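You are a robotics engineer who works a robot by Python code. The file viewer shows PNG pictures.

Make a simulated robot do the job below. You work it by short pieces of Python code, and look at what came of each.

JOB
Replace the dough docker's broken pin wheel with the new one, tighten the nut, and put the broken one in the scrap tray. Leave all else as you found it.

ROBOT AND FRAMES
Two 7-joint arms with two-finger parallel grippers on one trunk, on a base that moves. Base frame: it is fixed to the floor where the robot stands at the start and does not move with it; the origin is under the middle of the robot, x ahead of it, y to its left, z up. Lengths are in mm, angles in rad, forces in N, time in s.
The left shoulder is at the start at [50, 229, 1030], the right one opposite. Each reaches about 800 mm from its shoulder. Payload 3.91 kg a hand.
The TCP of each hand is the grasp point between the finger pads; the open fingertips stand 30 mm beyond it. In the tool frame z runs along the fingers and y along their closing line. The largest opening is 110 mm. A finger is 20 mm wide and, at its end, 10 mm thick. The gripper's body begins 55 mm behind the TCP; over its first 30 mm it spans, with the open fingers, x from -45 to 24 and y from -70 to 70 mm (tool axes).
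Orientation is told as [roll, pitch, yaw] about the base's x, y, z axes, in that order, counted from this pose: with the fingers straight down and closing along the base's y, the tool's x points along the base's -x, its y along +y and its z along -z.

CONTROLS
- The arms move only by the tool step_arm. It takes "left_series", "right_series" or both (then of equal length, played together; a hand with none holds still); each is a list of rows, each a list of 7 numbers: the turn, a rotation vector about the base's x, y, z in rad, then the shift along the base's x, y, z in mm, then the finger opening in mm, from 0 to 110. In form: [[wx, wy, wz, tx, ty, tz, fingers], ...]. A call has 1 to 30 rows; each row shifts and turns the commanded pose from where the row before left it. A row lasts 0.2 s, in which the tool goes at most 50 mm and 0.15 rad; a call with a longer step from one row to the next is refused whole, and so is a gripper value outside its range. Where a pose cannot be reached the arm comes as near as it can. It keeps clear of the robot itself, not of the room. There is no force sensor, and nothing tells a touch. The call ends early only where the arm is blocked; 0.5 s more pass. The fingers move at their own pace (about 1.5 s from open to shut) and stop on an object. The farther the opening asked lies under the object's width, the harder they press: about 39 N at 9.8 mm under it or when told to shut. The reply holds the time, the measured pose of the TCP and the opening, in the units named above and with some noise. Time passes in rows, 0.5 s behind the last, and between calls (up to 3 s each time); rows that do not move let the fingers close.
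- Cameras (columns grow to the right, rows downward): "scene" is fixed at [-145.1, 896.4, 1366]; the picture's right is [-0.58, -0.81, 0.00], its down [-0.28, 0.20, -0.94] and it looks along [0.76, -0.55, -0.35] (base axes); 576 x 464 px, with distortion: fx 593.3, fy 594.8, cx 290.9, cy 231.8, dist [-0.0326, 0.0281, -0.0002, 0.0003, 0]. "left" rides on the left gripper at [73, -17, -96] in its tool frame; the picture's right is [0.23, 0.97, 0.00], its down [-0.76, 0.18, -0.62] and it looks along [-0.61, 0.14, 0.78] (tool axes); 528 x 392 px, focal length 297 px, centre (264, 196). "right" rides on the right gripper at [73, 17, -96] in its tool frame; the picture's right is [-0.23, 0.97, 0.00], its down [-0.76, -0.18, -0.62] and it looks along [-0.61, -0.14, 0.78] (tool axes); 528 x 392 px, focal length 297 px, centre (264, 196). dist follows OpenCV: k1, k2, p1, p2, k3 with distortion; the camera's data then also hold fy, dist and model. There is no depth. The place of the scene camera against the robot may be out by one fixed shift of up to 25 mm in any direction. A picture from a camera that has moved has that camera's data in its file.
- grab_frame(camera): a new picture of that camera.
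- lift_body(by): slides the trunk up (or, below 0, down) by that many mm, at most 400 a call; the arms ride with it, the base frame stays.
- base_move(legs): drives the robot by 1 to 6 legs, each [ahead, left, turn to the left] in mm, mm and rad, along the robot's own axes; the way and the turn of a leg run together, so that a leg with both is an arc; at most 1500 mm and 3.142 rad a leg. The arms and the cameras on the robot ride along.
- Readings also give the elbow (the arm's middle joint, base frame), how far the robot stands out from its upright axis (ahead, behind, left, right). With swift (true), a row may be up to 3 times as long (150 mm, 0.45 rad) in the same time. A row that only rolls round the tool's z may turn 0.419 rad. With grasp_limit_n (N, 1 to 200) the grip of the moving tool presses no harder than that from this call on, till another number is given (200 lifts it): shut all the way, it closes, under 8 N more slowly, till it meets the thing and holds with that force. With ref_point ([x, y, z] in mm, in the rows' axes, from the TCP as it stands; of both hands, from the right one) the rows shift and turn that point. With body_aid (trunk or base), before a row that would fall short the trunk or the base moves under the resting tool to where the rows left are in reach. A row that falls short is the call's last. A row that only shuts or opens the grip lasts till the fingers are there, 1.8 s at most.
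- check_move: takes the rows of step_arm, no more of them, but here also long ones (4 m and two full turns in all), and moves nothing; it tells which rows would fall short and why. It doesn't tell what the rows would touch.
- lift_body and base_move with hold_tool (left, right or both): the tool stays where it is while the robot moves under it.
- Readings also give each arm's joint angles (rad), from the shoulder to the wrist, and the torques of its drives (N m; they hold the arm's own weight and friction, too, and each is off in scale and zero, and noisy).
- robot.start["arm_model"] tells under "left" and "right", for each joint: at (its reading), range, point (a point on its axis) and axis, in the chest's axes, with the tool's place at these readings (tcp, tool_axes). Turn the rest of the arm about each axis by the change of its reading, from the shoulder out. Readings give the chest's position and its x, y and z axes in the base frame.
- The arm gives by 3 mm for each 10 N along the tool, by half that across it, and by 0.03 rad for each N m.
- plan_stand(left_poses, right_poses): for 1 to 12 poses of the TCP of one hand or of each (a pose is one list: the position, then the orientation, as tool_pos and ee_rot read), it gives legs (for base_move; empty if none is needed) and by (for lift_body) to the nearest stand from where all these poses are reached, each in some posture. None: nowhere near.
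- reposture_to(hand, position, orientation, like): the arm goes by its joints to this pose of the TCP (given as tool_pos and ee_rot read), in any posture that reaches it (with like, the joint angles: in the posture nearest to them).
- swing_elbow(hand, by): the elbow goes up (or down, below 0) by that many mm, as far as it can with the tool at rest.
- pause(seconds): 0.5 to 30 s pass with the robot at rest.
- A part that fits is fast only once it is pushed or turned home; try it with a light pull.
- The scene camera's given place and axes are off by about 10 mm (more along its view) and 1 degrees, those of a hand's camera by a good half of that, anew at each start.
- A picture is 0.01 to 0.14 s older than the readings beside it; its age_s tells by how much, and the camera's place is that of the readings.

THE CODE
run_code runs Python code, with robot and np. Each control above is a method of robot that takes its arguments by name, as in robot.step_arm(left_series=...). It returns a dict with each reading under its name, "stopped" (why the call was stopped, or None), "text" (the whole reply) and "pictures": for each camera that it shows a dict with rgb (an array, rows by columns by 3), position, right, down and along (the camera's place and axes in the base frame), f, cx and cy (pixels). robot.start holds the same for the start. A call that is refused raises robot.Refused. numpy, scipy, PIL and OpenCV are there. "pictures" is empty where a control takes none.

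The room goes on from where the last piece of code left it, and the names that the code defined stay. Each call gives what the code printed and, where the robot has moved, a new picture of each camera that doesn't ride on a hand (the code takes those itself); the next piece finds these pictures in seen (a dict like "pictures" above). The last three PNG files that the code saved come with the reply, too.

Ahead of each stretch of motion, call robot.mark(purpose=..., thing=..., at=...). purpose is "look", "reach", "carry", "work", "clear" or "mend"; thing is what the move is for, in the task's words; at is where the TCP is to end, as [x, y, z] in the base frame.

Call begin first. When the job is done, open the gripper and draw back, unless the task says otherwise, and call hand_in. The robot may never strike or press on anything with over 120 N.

Request:
begin()

```text
The code runs in /workdir/runs/start0.
time: 0.0
left_tool_pos: [362.3, 297.2, 1057.0]
left_ee_rot: [0.001, -0.001, -0.001]
left_opening: 110.1
left_joint angles: [-0.258, 2.227, 0.651, 1.908, -0.871, 1.621, -2.485]
left_joint torques: [7.34, 5.95, 5.17, -3.36, -0.02, 0.01, -0.08]
left_elbow: [113.0, 468.6, 1218.7]
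right_tool_pos: [410.9, -68.7, 1113.4]
right_ee_rot: [0.001, 0.0, 0.0]
right_opening: 109.8
right_joint angles: [2.037, 0.354, -1.309, 1.464, -1.14, 2.011, -1.874]
right_joint torques: [9.8, 0.21, 4.26, -1.11, 0.13, -0.06, -0.3]
right_elbow: [314.9, -318.1, 1168.1]
trunk travel left (down, up): [-250.0, 253.0]
robot x, y, heading: [-0.8, -1.6, -0.002]
stands out: [456.0, 295.0, 542.0, 386.0]
chest position: [0.3, -0.7, 1031.2]
chest axes: [[1.0, 0.0, 0.0], [0.0, 1.0, 0.0], [0.0, 0.0, 1.0]]
at 0 s; pictures: scene
```

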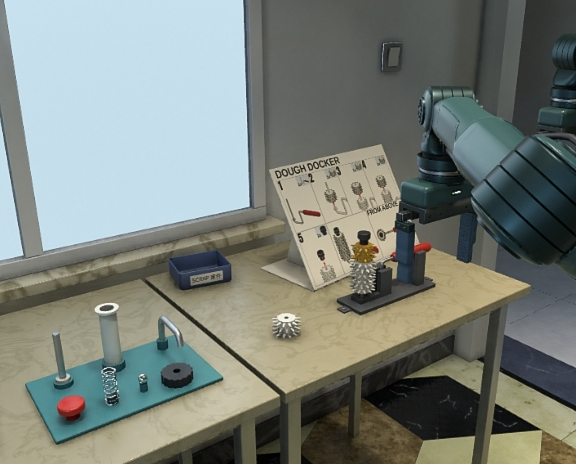

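```python
from PIL import Image
import cv2, json
print(robot.start.keys())
print(robot.start['arm_model'])
def save(p,name,s=2,crop=None):
    im=Image.fromarray(p['rgb'])
    if crop: im=im.crop(crop)
    im=im.resize((int(im.width*s),int(im.height*s)),Image.LANCZOS); im.save(name)
P={}
for c in ['scene','left','right']:
    r=robot.grab_frame(camera=c)
    P[c]=r['pictures'][c]
    print(c,{k:v for k,v in P[c].items() if k!='rgb'})
save(P['scene'],'s.png',4,(240,130,480,350))
save(P['left'],'l.png'); save(P['right'],'r.png')
```

```text
dict_keys(['stopped', 'text', 'time', 'left_tool_pos', 'left_ee_rot', 'left_opening', 'left_joint angles', 'left_joint torques', 'left_elbow', 'right_tool_pos', 'right_ee_rot', 'right_opening', 'right_joint angles', 'right_joint torques', 'right_elbow', 'trunk travel left (down, up)', 'robot x, y, heading', 'stands out', 'chest position', 'chest axes', 'pictures', 'arm_model'])
{'left': {'at': [-0.25883, 2.22652, 0.65066, 1.90695, -0.87162, 1.62228, -2.48465], 'range': [[-1.15192, 2.96706], [-0.40143, 2.56563], [-2.56563, 2.56563], [0.03491, 2.51327], [-2.86234, 2.86234], [-2.00713, 2.00713], [-3.00197, 3.00197]], 'point': [[50.0, 164.6, 0.0], [50.0, 229.0, 0.0], [64.5, 302.7, 54.8], [116.2, 467.3, 187.9], [201.0, 421.3, 205.7], [362.3, 296.8, 216.2], [362.2, 296.8, 161.2]], 'axis': [[0.0, -1.0, 0.0], [0.9667, 0.0, -0.256], [-0.1561, -0.7926, -0.5895], [0.4242, 0.4852, -0.7647], [-0.7907, 0.6101, -0.0515], [0.6109, 0.7917, -0.0004], [0.0002, 0.0004, 1.0]], 'slides': [False, False, False, False, False, False, False], 'tcp': [362.2, 296.7, 26.2], 'tool_axes': [[-1.0, 0.0002, 0.0002], [0.0002, 1.0, -0.0004], [-0.0002, -0.0004, -1.0]]}, 'right': {'at': [2.03715, 0.35483, -1.3083, 1.46468, -1.13918, 2.00992, -1.87466], 'range': [[-1.15192,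 2.96706], [-0.40143, 2.56563], [-2.56563, 2.56563], [0.03491, 2.51327], [-2.86234, 2.86234], [-2.00713, 2.00713], [-3.00197, 3.00197]], 'point': [[50.0, -164.6, 0.0], [50.0, -229.0, 0.0], [127.9, -261.3, 39.2], [313.3, -318.6, 138.3], [355.6, -244.5, 186.7], [410.8, -68.3, 273.4], [410.8, -68.3, 218.4]], 'axis': [[0.0, -1.0, 0.0], [0.4496, 0.0, -0.8932], [0.8376, -0.3475, 0.4216], [-0.5147, -0.2433, 0.8221], [0.2708, 0.8637, 0.4251], [-0.9542, 0.2992, 0.0], [0.0, 0.0, -1.0]], 'slides': [False, False, False, False, False, False, False], 'tcp': [410.8, -68.3, 83.4], 'tool_axes': [[-1.0, 0.0001, 0.0], [0.0001, 1.0, 0.0], [0.0, 0.0, -1.0]]}}
scene {'position': array([-145.1,  896.4, 1366. ]), 'right': array([-0.5828, -0.8127,  0.    ]), 'down': array([-0.2829,  0.2029, -0.9375]), 'along': array([ 0.7618, -0.5463, -0.3481]), 'f': 593.3, 'cx': 290.9, 'cy': 231.8, 'fy': 594.8, 'dist': array([-0.0326,  0.0281, -0.0002,  0.0003,  0.    ]), 'model': 'radial', 'age_s': 0.094}
left {'position': array([ 290.3,  280.1, 1151.5]), 'right': array([-2.276e-01,  9.738e-01, -7.000e-04]), 'down': array([0.7609, 0.1783, 0.624 ]), 'along': array([ 0.6077,  0.1415, -0.7815]), 'f': 297.3, 'cx': 264.0, 'cy': 196.0, 'age_s': 0.041}
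right {'position': array([ 337.3,  -50.5, 1209.4]), 'right': array([ 2.274e-01,  9.738e-01, -5.000e-04]), 'down': array([ 0.7609, -0.1773,  0.6242]), 'along': array([ 0.6077, -0.1423, -0.7813]), 'f': 297.3, 'cx': 264.0, 'cy': 196.0, 'age_s': 0.025}
at 0 s; pictures: s.png, l.png, r.png
```

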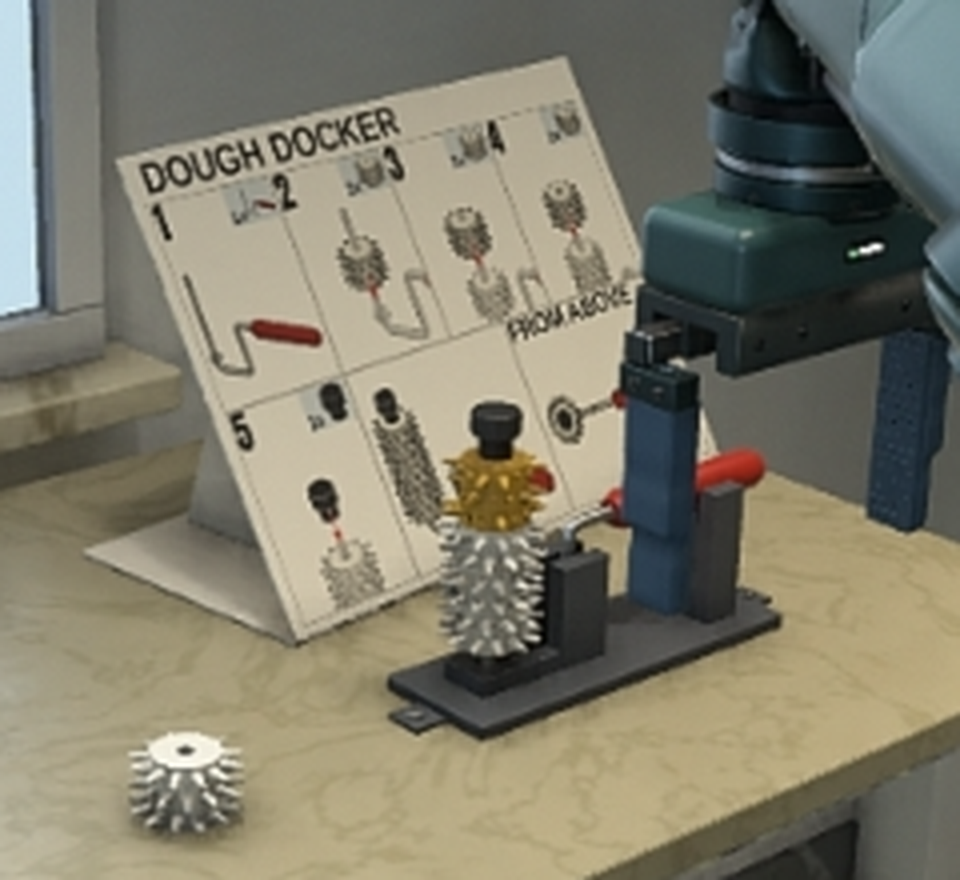

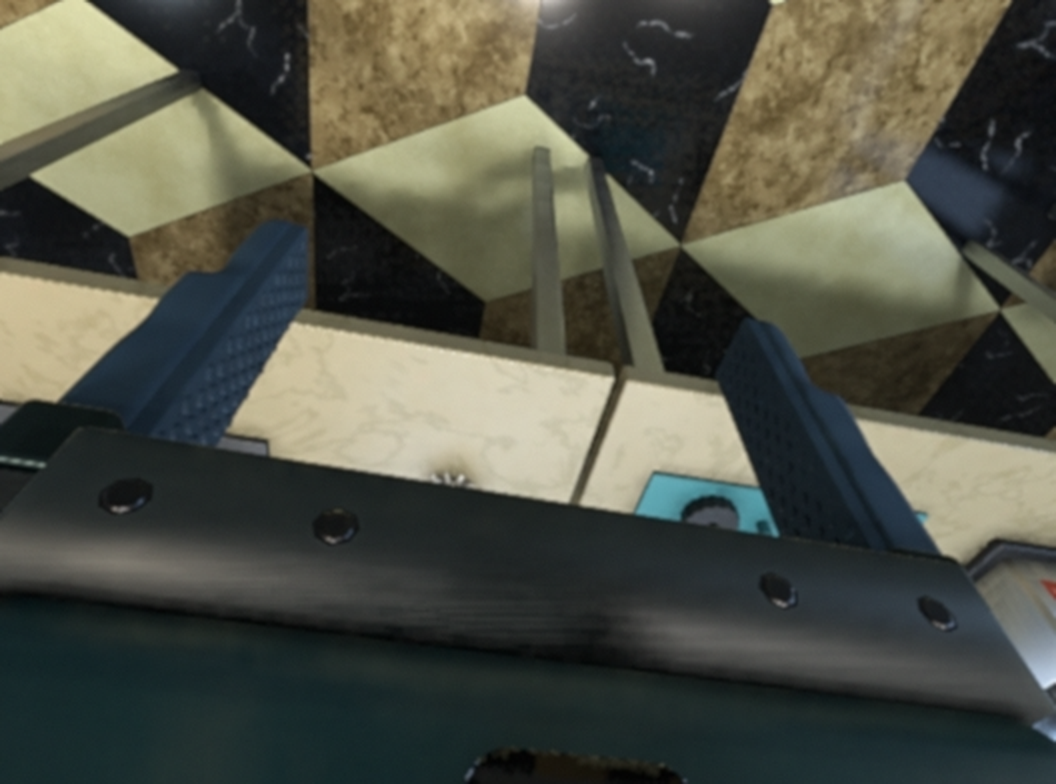

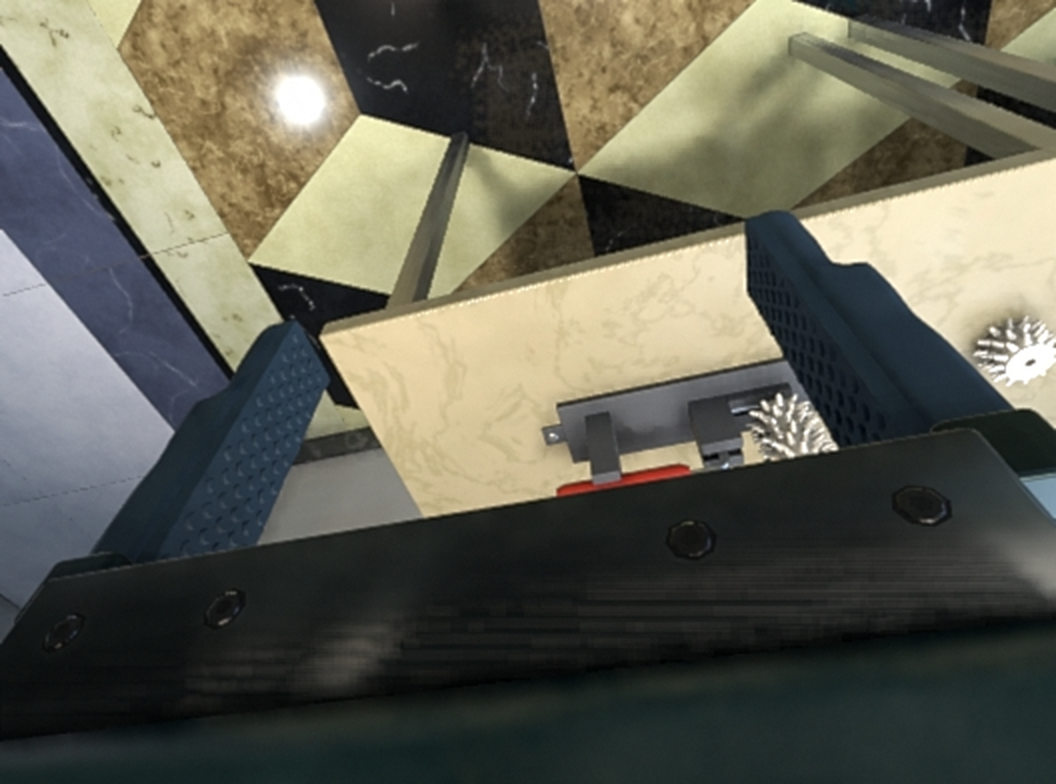

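```python
def grab(c,n=1):
    ps=[robot.grab_frame(camera=c)['pictures'][c] for i in range(n)]
    p=dict(ps[-1]); p['rgb']=np.mean([q['rgb'].astype(float) for q in ps],0).round().astype(np.uint8)
    for k in ['position','right','down','along']:
        p[k]=np.mean([q[k] for q in ps],0)
    return p
def ray(p,u,v):
    if 'dist' in p:
        K=np.array([[p['f'],0,p['cx']],[0,p.get('fy',p['f']),p['cy']],[0,0,1]])
        x,y=cv2.undistortPoints(np.array([[[u,v]]],float),K,np.array(p['dist']))[0,0]
    else: x,y=(u-p['cx'])/p['f'],(v-p['cy'])/p['f']
    d=x*np.array(p['right'])+y*np.array(p['down'])+np.array(p['along'])
    return np.array(p['position'],float),d/np.linalg.norm(d)
def atz(p,u,v,z):
    o,d=ray(p,u,v); return o+d*(z-o[2])/d[2]
def proj(p,X):
    X=np.atleast_2d(X)-p['position']
    c=np.stack([X@p['right'],X@p['down'],X@p['along']],1)
    if 'dist' in p:
        K=np.array([[p['f'],0,p['cx']],[0,p.get('fy',p['f']),p['cy']],[0,0,1]])
        return cv2.projectPoints(c,np.zeros(3),np.zeros(3),K,np.array(p['dist']))[0][:,0]
    return c[:,:2]/c[:,2:]*p['f']+[p['cx'],p['cy']]
def tri(*obs):
    A=np.zeros((3,3));b=np.zeros(3);rs=[]
    for p,u,v in obs:
        o,d=ray(p,u,v);M=np.eye(3)-np.outer(d,d);A+=M;b+=M@o;rs.append((o,M))
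    X=np.linalg.solve(A,b)
    return X.round(1),[round(float(np.linalg.norm(M@(X-o))),1) for o,M in rs]
np.set_printoptions(suppress=True,precision=3,linewidth=150)
S0=grab('scene',12);R0=grab('right',6);L0=grab('left',6)
save(S0,'s.png',8,(265,140,410,300))
save(S0,'s2.png',8,(320,215,445,325))
save(R0,'r.png',4,(250,130,528,270))
print(tri((S0,286.5,317.6),(R0,517,181)))
print('table corner',tri((S0,531,287),(R0,162,167)))
print('plate',tri((S0,435,283),(R0,279,203)))
print('tab',tri((S0,429,279),(R0,276,218)))
```

```text
(array([713.8, 294.8, 800.1]), [5.6, 5.6])
table corner (array([ 565.3, -298.5,  760.4]), [14.4, 14.4])
plate (array([ 685.8, -107. ,  777.3]), [8.5, 8.5])
tab (array([ 719.4, -120.9,  774.6]), [12.2, 12.2])
at 0 s; pictures: s.png, s2.png, r.png
```

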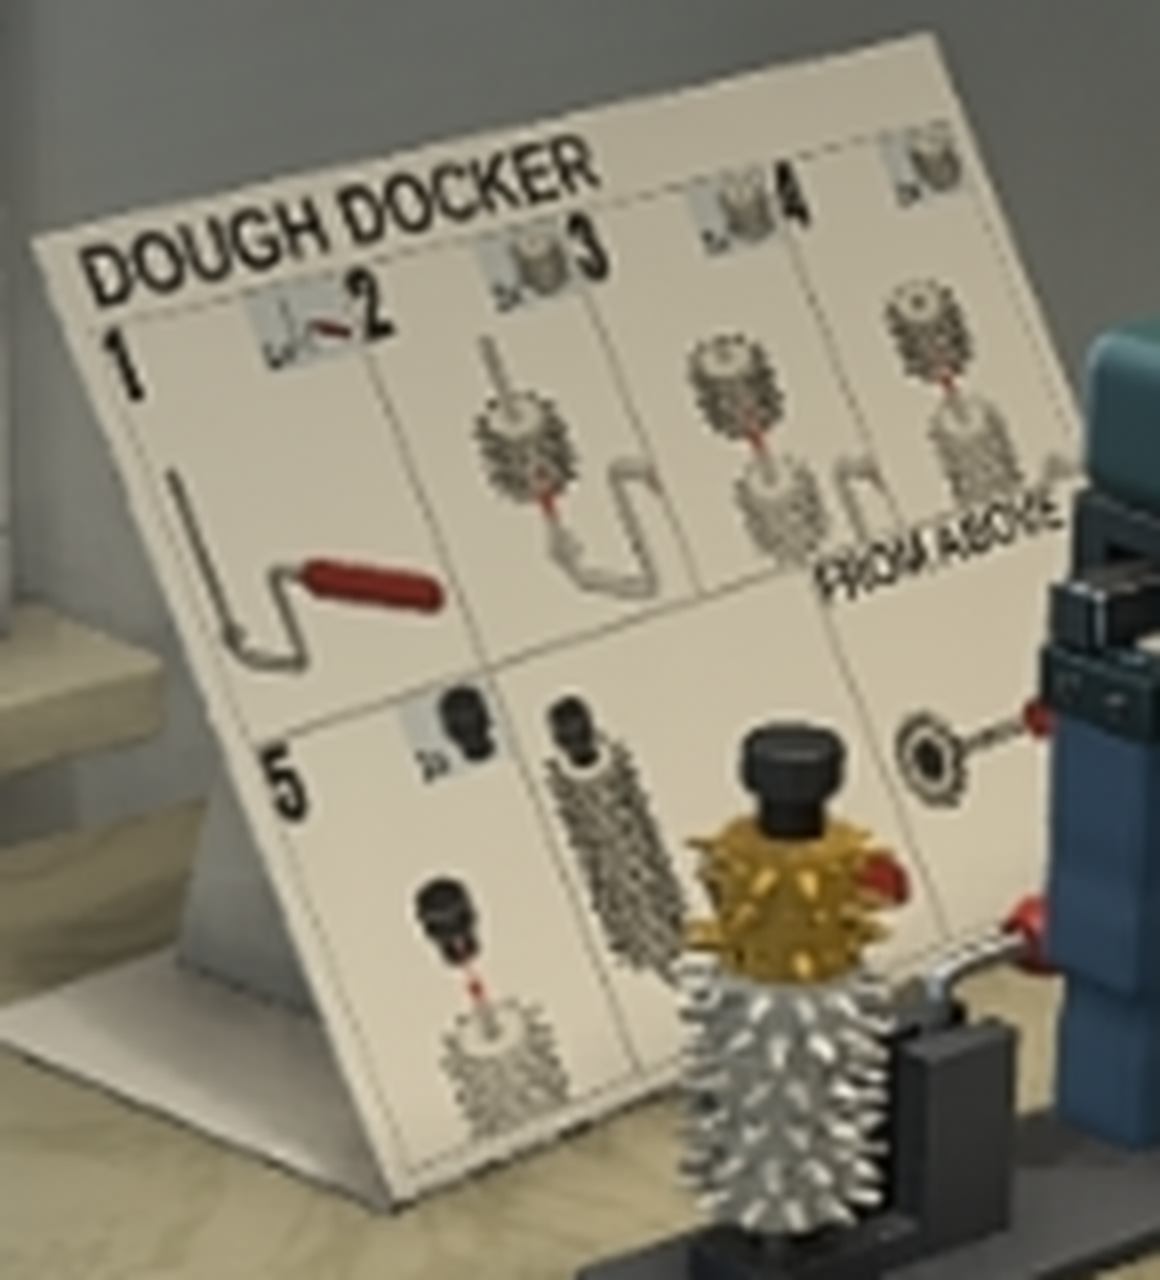

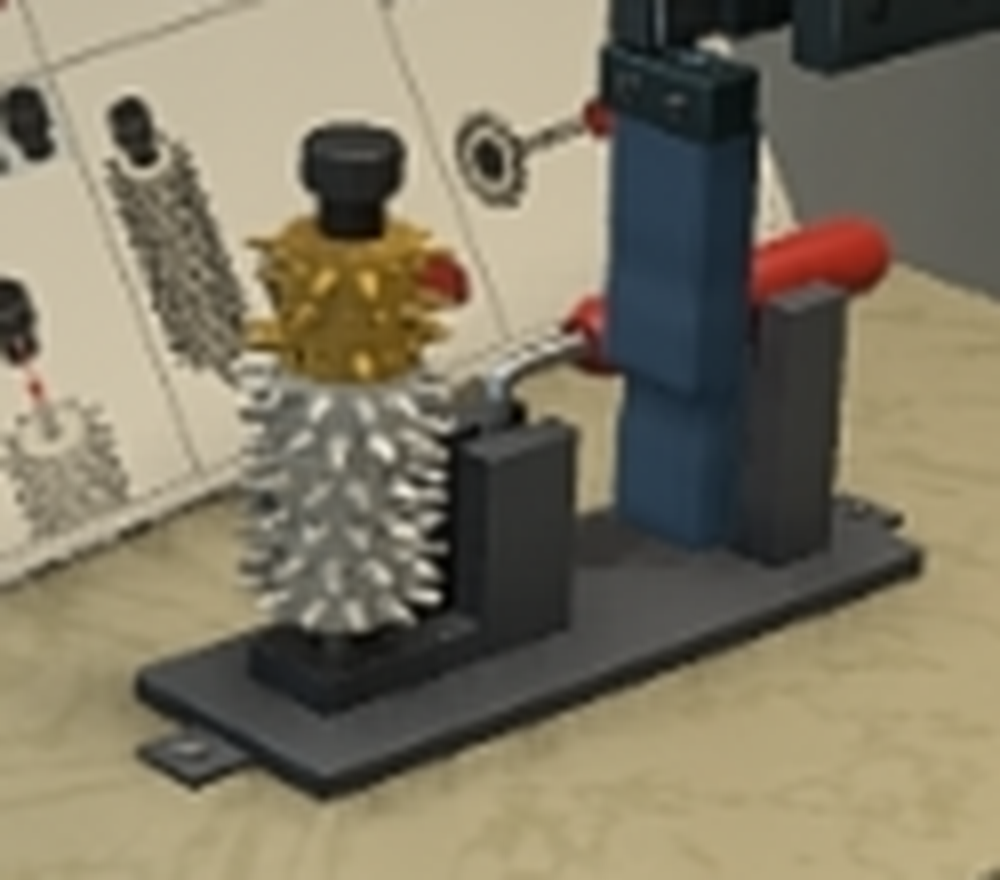

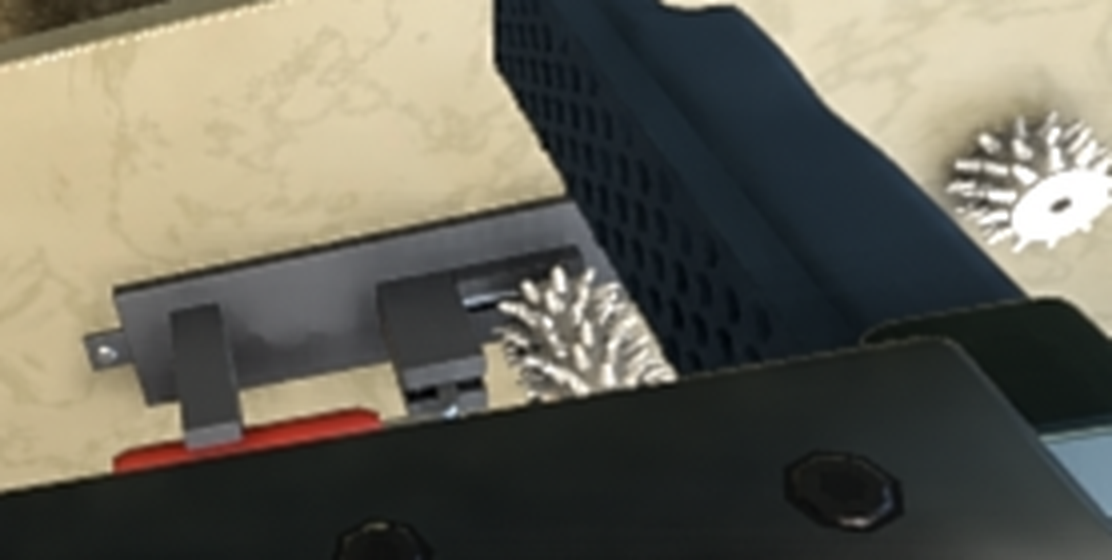

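```python
save(S0,'s.png',8,(155,235,315,350))
for n,(u,v,z) in dict(trayA=(168,260,800),trayB=(216,249,800),trayC=(231,264,800),trayD=(182,277,800),traybot=(183,289,760),traybot2=(231,279,760),
  cardL=(314,291,760),cardfoot=(261,268,760),plate1=(337,301,772),plate2=(360.5,311.5,772),plate3=(435,284,772),axlebase=(362,296,785),
  edge1=(283,396,760),edge2=(531,287,760),wheel=(286.5,317.6,800)).items():
    print(n,atz(S0,u,v,z).round())
# heights along the axle
def atxy(p,u,v,xy):
    o,d=ray(p,u,v); t=((np.array(xy)-o[:2])@d[:2])/(d[:2]@d[:2]); return o+t*d
ax=atz(S0,362,296,785)[:2]
for n,(u,v) in dict(nuttop=(364.2,232.5),nutbot=(364,243.5),w3bot=(363.5,260.5),w1bot=(362.5,291)).items(): print(n,atxy(S0,u,v,ax).round())
print('finger tips in scene',proj(S0,[[362.3,297.2+60,1027],[362.3,297.2-60,1027]]))
print('left cam edge',atz(L0,308,184,760),atz(L0,150,156,760),atz(R0,162,167,760),atz(R0,520,82,760))
```

```text
trayA [1108.  366.  800.]
trayB [1103.  236.  800.]
trayC [998. 253. 800.]
trayD [998. 382. 800.]
traybot [1017.  373.  760.]
traybot2 [1000.  254.  760.]
cardL [831. 131. 760.]
cardfoot [1012.  159.  760.]
plate1 [743. 135. 772.]
plate2 [677. 126. 772.]
plate3 [ 676. -106.  772.]
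axlebase [710.  92. 785.]
edge1 [544. 418. 760.]
edge2 [ 549. -297.  760.]
wheel [704. 298. 800.]
nuttop [711.  94. 932.]
nutbot [711.  93. 908.]
w3bot [710.  93. 869.]
w1bot [710.  92. 797.]
finger tips in scene [[396.583 280.022]
 [455.234 259.599]]
left cam edge [553.941 415.207 760.   ] [558.453 164.307 760.   ] [ 580.388 -295.533  760.   ] [562.529 285.845 760.   ]
at 0 s; pictures: s.png
```

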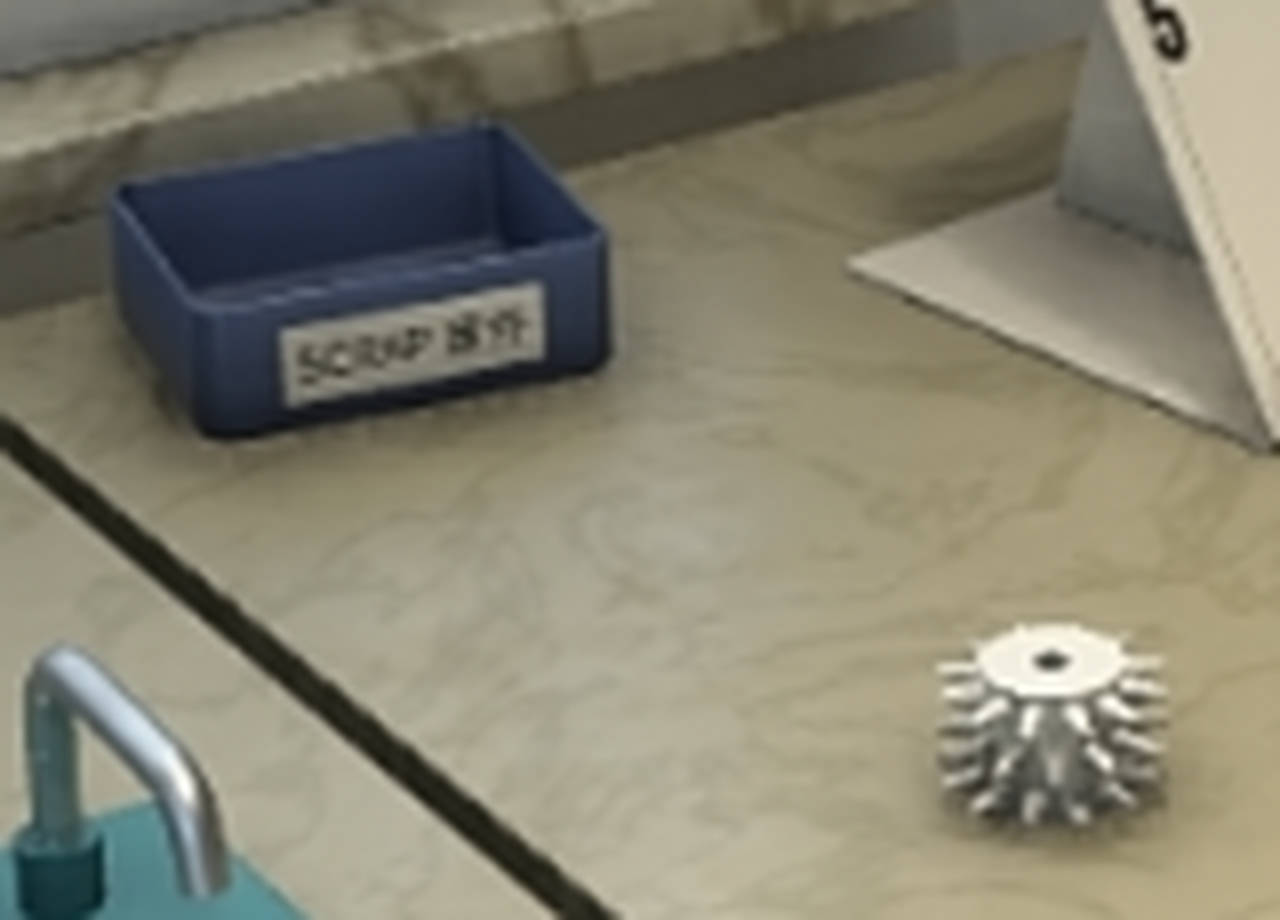

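```python
from scipy.spatial.transform import Rotation as Rot
from scipy.optimize import least_squares
AM=robot.start['arm_model']
def fk(h,q,full=False):
    m=AM[h]; R=np.eye(3); t=np.zeros(3); pts=[]
    for i in range(7):
        a=np.array(m['axis'][i]); a=a/np.linalg.norm(a); p=np.array(m['point'][i])
        pts.append(R@p+t)
        Ri=Rot.from_rotvec(a*(q[i]-m['at'][i])).as_matrix()
        t=R@(p-Ri@p)+t; R=R@Ri
    T=R@np.array(m['tcp'])+t; A=R@np.array(m['tool_axes']).T
    return (T,A,np.array(pts)) if full else (T,A)
R0T=np.diag([-1.,1,-1])
def rotm(rpy): return Rot.from_euler('xyz',rpy).as_matrix()@R0T
for tilt in [0,-0.5,-0.8,-1.0]:
    r=robot.plan_stand(left_poses=[[712,92,910,0,0,0],[712,297,800,0,0,0],[1050,310,805,0,tilt,0]],right_poses=[[712,92,940,0,0,0],[712,92,1000,0,0,0]])
    print(tilt,r if r is None else r.get('text'))
r=robot.plan_stand(left_poses=[[712,92,910,0,0,0],[712,297,800,0,0,0]],right_poses=[[712,92,940,0,0,0],[712,92,1000,0,0,0]]);print(r)
print(rotm([0,-0.5,0])[:,2])
for h in ['left','right']:
    qs=np.linspace(0.035,1,5)
    for q4 in qs:
        q=np.array(AM[h]['at']);q[3]=q4
        print(h,q4,np.linalg.norm(fk(h,q,True)[2][5]-np.array(AM[h]['point'][1])))
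```

```text
0 legs: [[375.0, 75.0, 0.0], [0.0, 0.0, -0.262]]
by: 0.0
-0.5 legs: [[375.0, 75.0, 0.0], [0.0, 0.0, -0.262]]
by: 0.0
-0.8 legs: [[375.0, 75.0, 0.0]]
by: 0.0
-1.0 legs: [[375.0, 0.0, 0.0]]
by: 0.0
{'stopped': None, 'text': 'legs: [[300.0, 0.0, 0.0]]\nby: 100.0', 'legs': [[300.0, 0.0, 0.0]], 'by': 100.0, 'pictures': {}}
[ 0.479  0.    -0.878]
left 0.035 610.6266027729694
left 0.27625 609.7226649007113
left 0.5175 599.9601233822495
left 0.75875 581.4809725087675
left 1.0 554.5540104984152
right 0.035 610.592881639126
right 0.27625 609.6819361688664
right 0.5175 599.9130060752868
right 0.75875 581.4281799413227
right 1.0 554.496341406564
at 0 s; pictures: scene
```

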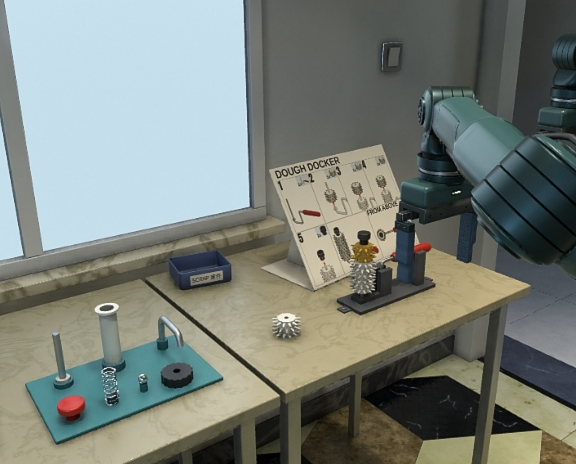

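```python
def ik(h,pos,R,chest,q0,w=0.02):
    lo,hi=np.array(AM[h]['range']).T
    def f(q):
        T,A=fk(h,q)
        return np.r_[(T+chest-pos)/100,Rot.from_matrix(A@R.T).as_rotvec()*3,w*(q-q0)]
    s=least_squares(f,np.clip(q0,lo+.02,hi-.02),bounds=(lo+.01,hi-.01))
    T,A,pts=fk(h,s.x,True)
    return s.x,np.linalg.norm(T+chest-pos),pts[3]+chest
ql=np.array(AM['left']['at']);qr=np.array(AM['right']['at'])
for ch in [(330,60,1031),(330,60,1100),(260,80,1031)]:
    ch=np.array(ch,float);print(ch)
    for n,h,p,rp,q0 in [('nut','right',(712,92,950),(0,0,0),qr),('nutup','right',(712,92,1020),(0,0,0),qr),('old','left',(712,92,910),(0,0,0),ql),('oldup','left',(712,92,980),(0,0,0),ql),('new','left',(712,297,800),(0,0,0),ql),('tray','left',(1050,310,805),(0,-.6,0),ql)]:
        q,e,el=ik(h,np.array(p,float),rotm(rp),ch,q0);print(n,q.round(2),round(e,1),el.round())
for x in [1120,1200,1300]:
    r=robot.plan_stand(left_poses=[[712,92,910,0,0,0],[x,310,805,0,-.5,0]],right_poses=[[712,92,940,0,0,0]])
    print(x,r if r is None else r.get('text'))
```

```text
[ 330.   60. 1031.]
nut [ 1.79  0.18 -1.47  1.68 -1.34  1.69 -1.61] 0.0 [ 681. -204. 1101.]
nutup [ 1.91  0.15 -1.39  1.58 -1.22  1.79 -1.65] 0.0 [ 670. -197. 1139.]
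old [-1.14  2.56  1.35  2.04 -1.25  1.34 -1.74] 46.0 [ 627.  444. 1139.]
oldup [-1.14  2.56  1.54  1.97 -1.17  1.53 -1.75] 44.7 [ 625.  444. 1142.]
new [-0.88  2.38  0.57  2.11 -1.35  0.94 -2.11] 0.0 [ 569.  496. 1164.]
tray [-1.14  2.56  0.67  1.37 -1.53  0.49 -2.3 ] 74.2 [ 628.  450. 1127.]
[ 330.   60. 1100.]
nut [ 1.67  0.19 -1.55  1.74 -1.47  1.59 -1.59] 0.0 [ 687. -207. 1131.]
nutup [ 1.79  0.18 -1.47  1.68 -1.33  1.69 -1.61] 0.0 [ 680. -204. 1170.]
old [-1.14  2.56  1.16  2.1  -1.35  1.15 -1.74] 57.3 [ 627.  445. 1204.]
oldup [-1.14  2.56  1.35  2.04 -1.25  1.34 -1.74] 45.9 [ 626.  444. 1208.]
new [-1.1   2.4   0.57  2.05 -1.54  0.83 -2.01] 0.0 [ 599.  489. 1192.]
tray [-1.14  2.56  0.54  1.45 -1.68  0.36 -2.12] 109.7 [ 627.  452. 1194.]
[ 260.   80. 1031.]
nut [ 1.78  0.19 -1.49  1.46 -1.38  1.71 -1.85] 0.0 [ 611. -188. 1095.]
nutup [ 1.89  0.15 -1.43  1.35 -1.3   1.82 -1.89] 0.0 [ 603. -177. 1131.]
old [-1.14  2.56  1.3   1.89 -1.25  1.29 -1.9 ] 75.7 [ 557.  464. 1138.]
oldup [-1.14  2.56  1.47  1.83 -1.2   1.46 -1.91] 74.1 [ 556.  464. 1141.]
new [-0.99  2.55  0.63  1.83 -1.17  0.93 -2.27] 0.0 [ 539.  473. 1162.]
tray [-1.14  2.56  0.7   1.32 -1.48  0.47 -2.38] 134.3 [ 558.  470. 1127.]
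1120 legs: [[375.0, 75.0, 0.0], [0.0, 0.0, -0.524]]
by: 0.0
1200 legs: None
by: None
1300 legs: None
by: None
at 0 s; pictures: scene
```

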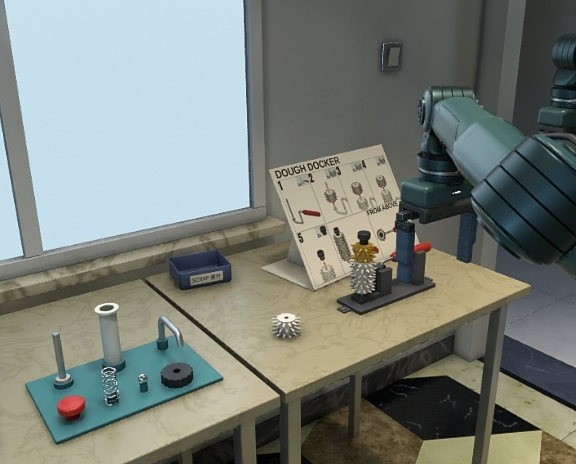

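```python
for tgt,rv in [((372,32,960),(0,0,0)),((372,237,800),(0,0,0)),((710,250,850),(0,-.6,0))]:
    d=np.array(tgt)-[362.3,297.2,1057]
    print(tgt,robot.check_move(left_series=[[*rv,*d.tolist(),110]])['text'])
ch=np.array([345,60,1031.])
q0=np.array([1.8,0.3,-1.45,1.7,-1.3,1.7,0])
rng=np.random.default_rng(0)
for n,p,rp in [('old',(712,92,910),(0,0,0)),('new',(712,297,800),(0,0,0)),('ready',(700,300,1000),(0,0,0)),('tray',(1050,310,805),(0,-.6,0))]:
    print(n)
    for k in range(8):
        lo,hi=np.array(AM['left']['range']).T
        q,e,el=ik('left',np.array(p,float),rotm(rp),ch,rng.uniform(lo,hi),w=0.002)
        if e<2: print('  ',q.round(2),el.round())
```

```text
(372, 32, 960) left hand would fall short: row 1 (row 1: joint 2 at its end (1 is at the shoulder); short by 65.0 mm and 0.0 rad; another posture of the arm reaches the last pose; with body_aid the robot looks for a place from which the rows are in reach)
(372, 237, 800) every row is in reach
(710, 250, 850) left hand would fall short: row 1 (row 1: joint 1, 2 at its end (1 is at the shoulder); short by 66.0 mm and 0.105 rad; another posture of the arm reaches the last pose; with body_aid the robot looks for a place from which the rows are in reach)
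old
   [ 2.53  0.08 -2.37  1.93  2.53 -0.89  1.07] [ 585.  300. 1277.]
   [ 1.64  0.39 -1.41  1.93 -1.45  1.72 -1.58] [ 689.  388. 1053.]
   [ 2.09  0.35 -1.89  1.93 -1.15  1.3  -1.7 ] [ 656.  378. 1173.]
new
   [-0.74  2.55  0.35  2.17  1.92 -0.72  0.99] [ 585.  456. 1212.]
   [ 0.7   0.88 -0.68  2.17  1.2  -1.97  0.98] [540. 519. 881.]
ready
   [ 1.68  1.   -1.13  2.08  1.91 -2.    1.16] [ 575.  541. 1060.]
   [ 1.68  1.   -1.13  2.08  1.91 -2.    1.16] [ 575.  541. 1060.]
   [-0.85  2.11  1.28  2.08  2.05 -1.7   1.03] [ 531.  545. 1144.]
tray
   [ 1.86 -0.25  2.56  1.02  1.19  0.52  2.43] [ 690.  223. 1100.]
   [ 1.08  0.39 -0.73  1.02  0.63 -1.24  0.35] [659. 394. 906.]
   [ 1.71 -0.39  2.14  1.02 -1.54 -0.72 -0.77] [ 687.  186. 1060.]
at 0 s; pictures: scene
```

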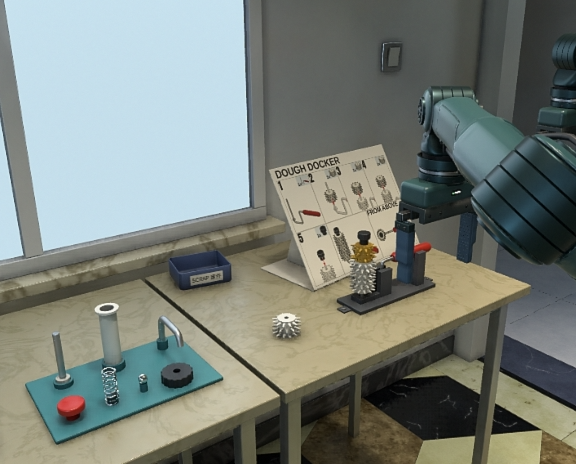

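```python
CAM={'left':dict(p=np.array([73,-17,-96.]),R=np.array([[0.2276,0.9738,0],[-0.7609,0.1775,-0.624],[-0.6077,0.142,0.7814]])),
     'right':dict(p=np.array([73,17,-96.]),R=np.array([[-0.2276,0.9738,0],[-0.7609,-0.1775,-0.624],[-0.6077,-0.142,0.7814]]))}
def camat(h,pos,R):
    c=CAM[h]; A=c['R']@R.T
    return dict(position=np.array(pos)+R@c['p'],right=A[0],down=A[1],along=A[2],f=297.3,cx=264.,cy=196.)
print(atxy(S0,269,170,(950,138)),atxy(S0,382,144,(950,-190)))
for pos in [(660,300,1020),(680,300,1000),(640,280,1020)]:
  for rp in [(-.4,0,-.4),(-.5,-.1,-.3),(-.3,-.2,-.6),(-.6,0,0),(0,-.3,-.9)]:
    R=rotm(rp);c=camat('left',pos,R)
    q,e,el=ik('left',np.array(pos,float),R,ch,np.array([1.8,0.7,-1.5,2,-1.3,1.6,-2]))
    print(pos,rp,proj(c,[[712,92,935],[712,92,870],[712,297,800]]).round().tolist(),q.round(2),round(e),el.round())
```

```text
[ 965.789  161.879 1023.382] [ 955.46  -184.441 1043.014]
(660, 300, 1020) (-0.4, 0, -0.4) [[112.0, 180.0], [156.0, 154.0], [346.0, 133.0]] [ 1.84  1.23 -1.3   2.07 -0.86  1.76 -2.51] 0 [ 511.  575. 1069.]
(660, 300, 1020) (-0.5, -0.1, -0.3) [[131.0, 145.0], [175.0, 122.0], [370.0, 120.0]] [ 1.84  1.34 -1.31  2.12 -0.85  1.62 -2.52] 0 [ 479.  586. 1060.]
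(660, 300, 1020) (-0.3, -0.2, -0.6) [[139.0, 189.0], [172.0, 152.0], [354.0, 82.0]] [ 1.86  1.28 -1.26  2.15 -0.95  1.7  -2.74] 0 [ 496.  581. 1067.]
(660, 300, 1020) (-0.6, 0, 0) [[125.0, 90.0], [177.0, 81.0], [365.0, 144.0]] [ 1.86  1.42 -1.34  2.15 -0.83  1.51 -2.26] 0 [ 457.  592. 1054.]
(660, 300, 1020) (0, -0.3, -0.9) [[148.0, 214.0], [164.0, 167.0], [312.0, 30.0]] [ 1.91  1.28 -1.24  2.28 -1.1   1.69 -2.93] 0 [ 493.  581. 1072.]
(680, 300, 1000) (-0.4, 0, -0.4) [[87.0, 171.0], [137.0, 144.0], [342.0, 120.0]] [ 1.8   1.21 -1.33  2.04 -0.93  1.73 -2.56] 0 [ 518.  572. 1064.]
(680, 300, 1000) (-0.5, -0.1, -0.3) [[106.0, 135.0], [158.0, 111.0], [368.0, 107.0]] [ 1.79  1.32 -1.34  2.09 -0.91  1.58 -2.57] 0 [ 488.  584. 1056.]
(680, 300, 1000) (-0.3, -0.2, -0.6) [[113.0, 187.0], [152.0, 148.0], [346.0, 71.0]] [ 1.81  1.26 -1.31  2.13 -1.01  1.65 -2.79] 0 [ 503.  579. 1063.]
(680, 300, 1000) (-0.6, 0, 0) [[103.0, 71.0], [163.0, 64.0], [368.0, 132.0]] [ 1.81  1.39 -1.38  2.12 -0.88  1.47 -2.31] 0 [ 466.  591. 1052.]
(680, 300, 1000) (0, -0.3, -0.9) [[125.0, 222.0], [144.0, 171.0], [300.0, 23.0]] [ 1.86  1.27 -1.29  2.26 -1.18  1.64 -2.98] 0 [ 498.  580. 1067.]
(640, 280, 1020) (-0.4, 0, -0.4) [[134.0, 199.0], [174.0, 170.0], [365.0, 150.0]] [ 1.85  1.22 -1.28  2.15 -0.83  1.72 -2.42] 0 [ 513.  574. 1071.]
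(640, 280, 1020) (-0.5, -0.1, -0.3) [[150.0, 166.0], [192.0, 140.0], [388.0, 141.0]] [ 1.86  1.34 -1.29  2.21 -0.83  1.57 -2.44] 0 [ 480.  586. 1062.]
(640, 280, 1020) (-0.3, -0.2, -0.6) [[163.0, 201.0], [193.0, 163.0], [378.0, 95.0]] [ 1.87  1.26 -1.24  2.23 -0.92  1.66 -2.64] 0 [ 500.  579. 1070.]
(640, 280, 1020) (-0.6, 0, 0) [[139.0, 118.0], [189.0, 105.0], [374.0, 169.0]] [ 1.88  1.42 -1.33  2.24 -0.81  1.47 -2.18] 0 [ 457.  592. 1056.]
(640, 280, 1020) (0, -0.3, -0.9) [[175.0, 217.0], [188.0, 170.0], [341.0, 34.0]] [ 1.92  1.25 -1.2   2.35 -1.07  1.68 -2.82] 0 [ 501.  577. 1077.]
at 0 s; pictures: none, as the robot has not moved
```

```python
R=rotm((-.62,-.15,-.35)); q,e,el=ik('left',np.array((640,295,1020.)),R,ch,np.array([1.8,0.9,-1.4,2,-1.0,1.6,-2.2]))
print(q,e,el,proj(camat('left',(640,295,1020.),R),[[712,92,935],[712,92,870],[712,297,800]]))
robot.mark(purpose='reach',thing='broken pin wheel',at=[295,235,1020])
r=robot.reposture_to(hand='left',position=[295,235,1020],orientation=[-.62,-.15,-.35],like=q.tolist());print(r['text'])
if r['stopped'] is None:
    robot.mark(purpose='reach',thing='nut of the dough docker',at=[756,-9,1113])
    r=robot.base_move(legs=[[345,60,0]]);print(r['text'])
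R1=grab('right',6);L1=grab('left',6)
save(R1,'r.png');save(L1,'l.png')
```

```text
[ 1.815  1.431 -1.299  2.173 -0.75   1.54  -2.634] 0.012888497629115623 [ 454.229  593.237 1051.217] [[172.895 164.954]
 [214.017 141.373]
 [406.525 141.252]]
time: 4.4
left_tool_pos: [294.6, 234.3, 1020.9]
left_ee_rot: [-0.62, -0.148, -0.353]
left_opening: 110.1
left_joint angles: [1.641, 1.421, -1.119, 2.173, -0.766, 1.559, -2.616]
left_joint torques: [5.49, -0.3, 5.03, -1.18, 0.35, -0.53, -0.13]
left_elbow: [109.5, 536.3, 1048.0]
right_tool_pos: [411.0, -68.8, 1113.3]
right_ee_rot: [0.001, 0.0, 0.0]
right_opening: 109.8
right_joint angles: [2.04, 0.36, -1.321, 1.473, -1.134, 1.998, -1.876]
right_joint torques: [10.06, 0.38, 4.01, -1.16, 0.08, -0.06, -0.3]
right_elbow: [311.9, -321.2, 1171.1]
trunk travel left (down, up): [-250.0, 253.0]
robot x, y, heading: [-0.8, -1.6, -0.002]
stands out: [456.0, 295.0, 598.0, 387.0]
chest position: [1.3, 0.4, 1032.7]
chest axes: [[1.0, 0.0, 0.0], [0.0, 1.0, 0.0], [0.0, 0.0, 1.0]]
time: 6.9
left_tool_pos: [634.2, 295.7, 1020.2]
left_ee_rot: [-0.62, -0.145, -0.344]
left_opening: 110.1
left_joint angles: [1.641, 1.422, -1.119, 2.173, -0.766, 1.559, -2.616]
left_joint torques: [6.2, -0.55, 5.41, -1.28, 0.4, -0.42, -0.01]
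left_elbow: [448.4, 591.8, 1047.6]
right_tool_pos: [750.8, -6.7, 1113.7]
right_ee_rot: [0.001, -0.001, 0.006]
right_opening: 109.8
right_joint angles: [2.04, 0.36, -1.321, 1.473, -1.134, 1.998, -1.876]
right_joint torques: [9.87, 0.65, 4.14, -1.17, 0.1, -0.08, -0.3]
right_elbow: [656.2, -257.5, 1167.7]
trunk travel left (down, up): [-253.0, 250.0]
robot x, y, heading: [339.9, 58.0, 0.005]
stands out: [456.0, 295.0, 598.0, 387.0]
chest position: [337.9, 58.7, 1032.9]
chest axes: [[1.0, 0.0051, -0.0002], [-0.0051, 1.0, 0.0], [0.0002, 0.0, 1.0]]
at 7 s; pictures: scene, r.png, l.png
```

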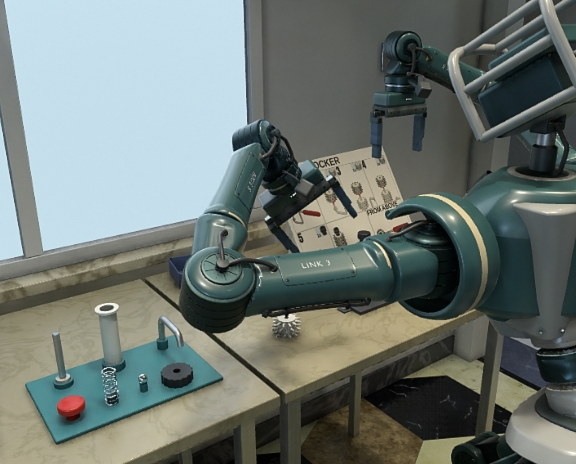

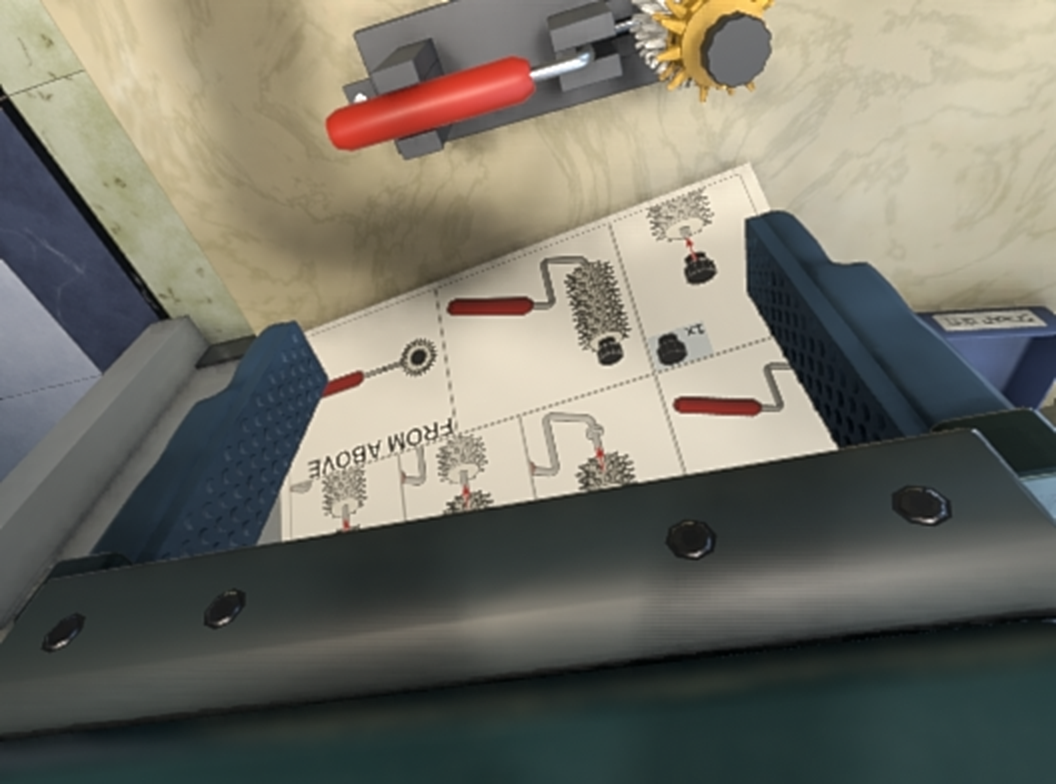

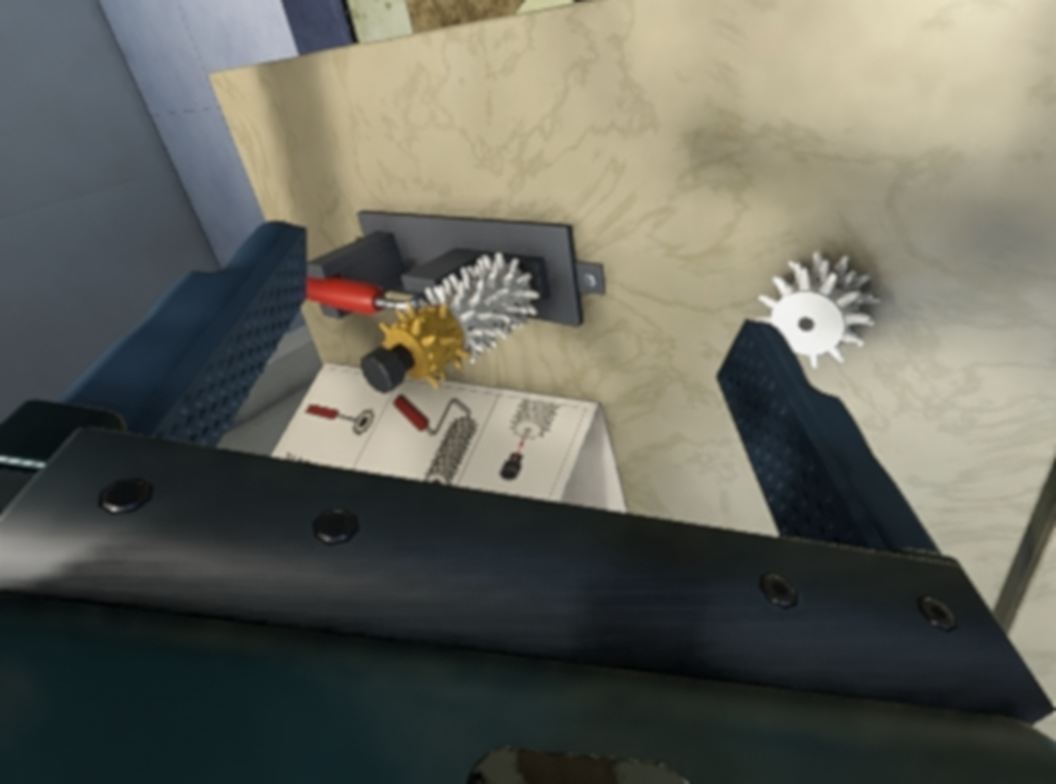

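```python
save(R1,'r.png',8,(290,0,410,70));save(L1,'l.png',8,(165,110,315,210)); save(L1,'l2.png',8,(365,115,455,195))
print(tri((R1,369,24.5),(L1,190,186)))
print('card corner',tri((R1,375,82),(L1,299,201)))
print('wheel',tri((L1,403,162),(R0,515.2,181.3)))
for p in (R1,L1): print({k:v for k,v in p.items() if k!='rgb'})
```

```text
(array([742.1,  88.3, 918.6]), [2.1, 2.1])
card corner (array([852.7, 138. , 760.6]), [0.2, 0.2])
wheel (array([726.7, 298.9, 797.9]), [2.7, 2.7])
{'position': array([ 677.2,    9.2, 1209.4]), 'right': array([0.221, 0.975, 0.   ]), 'down': array([ 0.762, -0.173,  0.624]), 'along': array([ 0.608, -0.138, -0.782]), 'f': 297.3, 'cx': 264.0, 'cy': 196.0, 'age_s': 0.041}
{'position': array([ 567.9,  365.1, 1096.2]), 'right': array([ 0.136,  0.793, -0.594]), 'down': array([0.824, 0.242, 0.512]), 'along': array([ 0.549, -0.559, -0.621]), 'f': 297.3, 'cx': 264.0, 'cy': 196.0, 'age_s': 0.024}
at 7 s; pictures: r.png, l.png, l2.png
```

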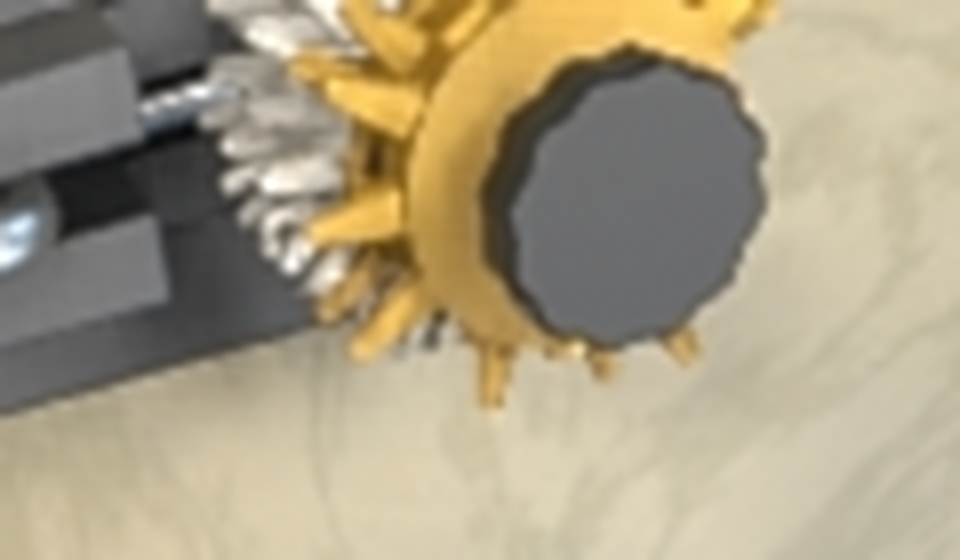

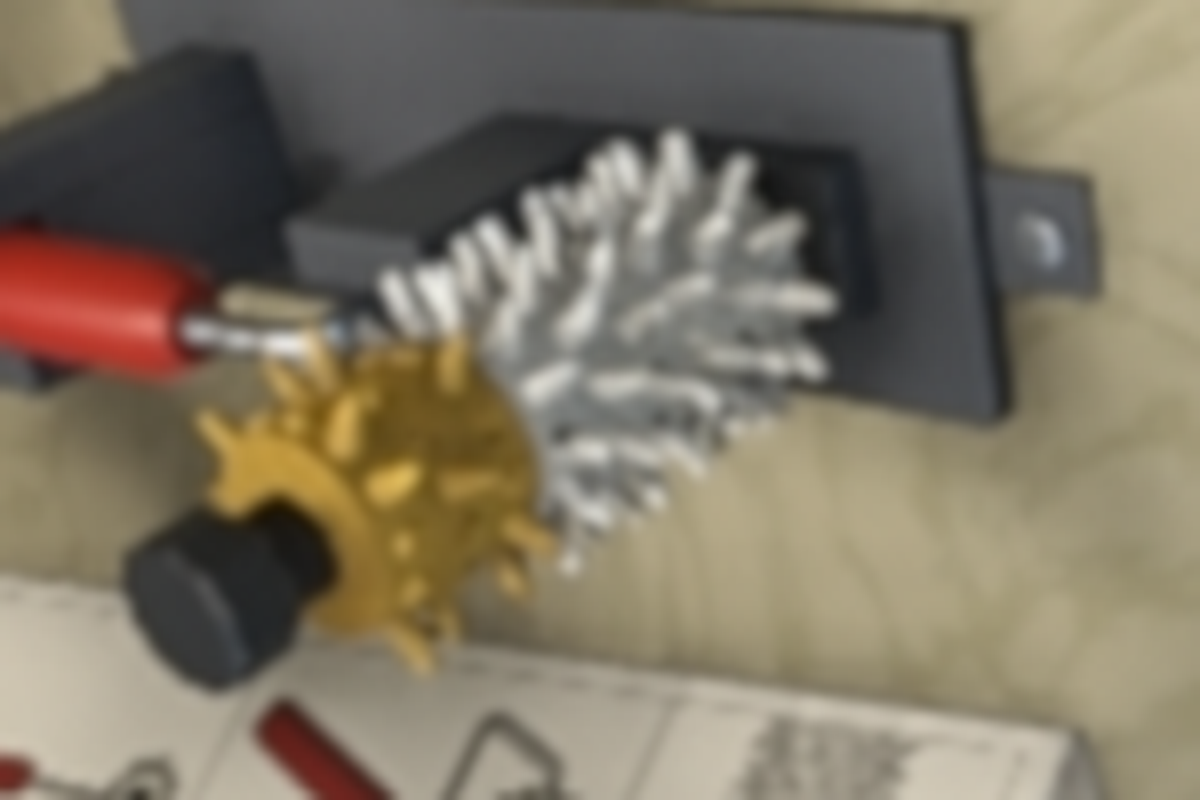

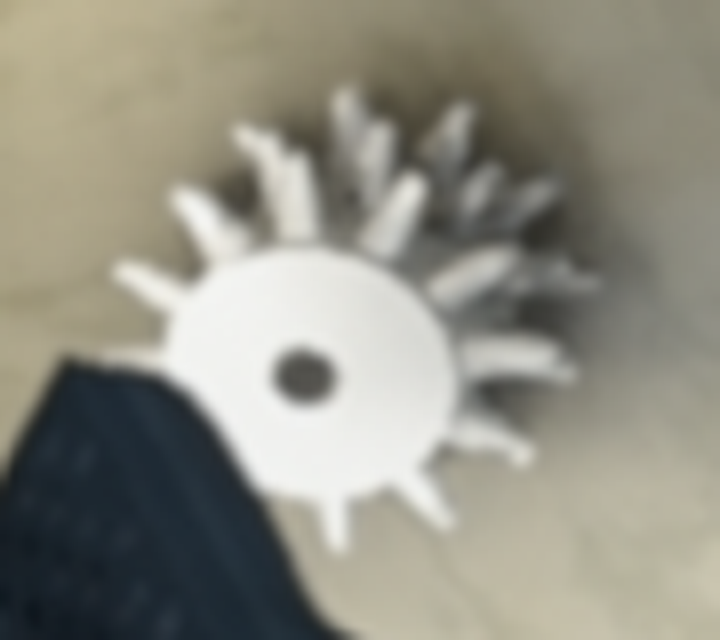

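```python
def state(n=6):
    rs=[robot.grab_frame(camera='left') for i in range(n)]
    out={}
    for k in rs[0]:
        if k.startswith(('left_','right_')) or k.startswith('chest p'):
            out[k]=np.mean([r[k] for r in rs],0)
    for h in ('left','right'):
        out[h+'_R']=Rot.from_matrix([rotm(r[h+'_ee_rot']) for r in rs]).mean().as_matrix()
    return out
r=robot.grab_frame(camera='left');print(r.keys());print(r['text'])
print(tri((R1,370,25.2),(L1,187.2,188.1)))
def show(r,h):
    print(h,'t',r['time'],'stop',r['stopped'],'pos',r[h+'_tool_pos'],'rot',r[h+'_ee_rot'],'open',r[h+'_opening'],'\n   q',r[h+'_joint angles'],'tau',r[h+'_joint torques'],'chest',r['chest position'])
rows=[[0,0,-.15,-1,7,-6,110-3*(i+1)] for i in range(10)]+[[0,0,-.15,0,2.5,-5,80-3*(i+1)] for i in range(10)]+[[0,0,-.15,0,0,-4,50] for i in range(9)]
print(robot.check_move(right_series=rows)['text'])
```

```text
dict_keys(['stopped', 'text', 'taken', 'pictures'])
taken
(array([742.2,  88.1, 923. ]), [2.5, 2.5])
every row is in reach
at 7 s; pictures: scene
```

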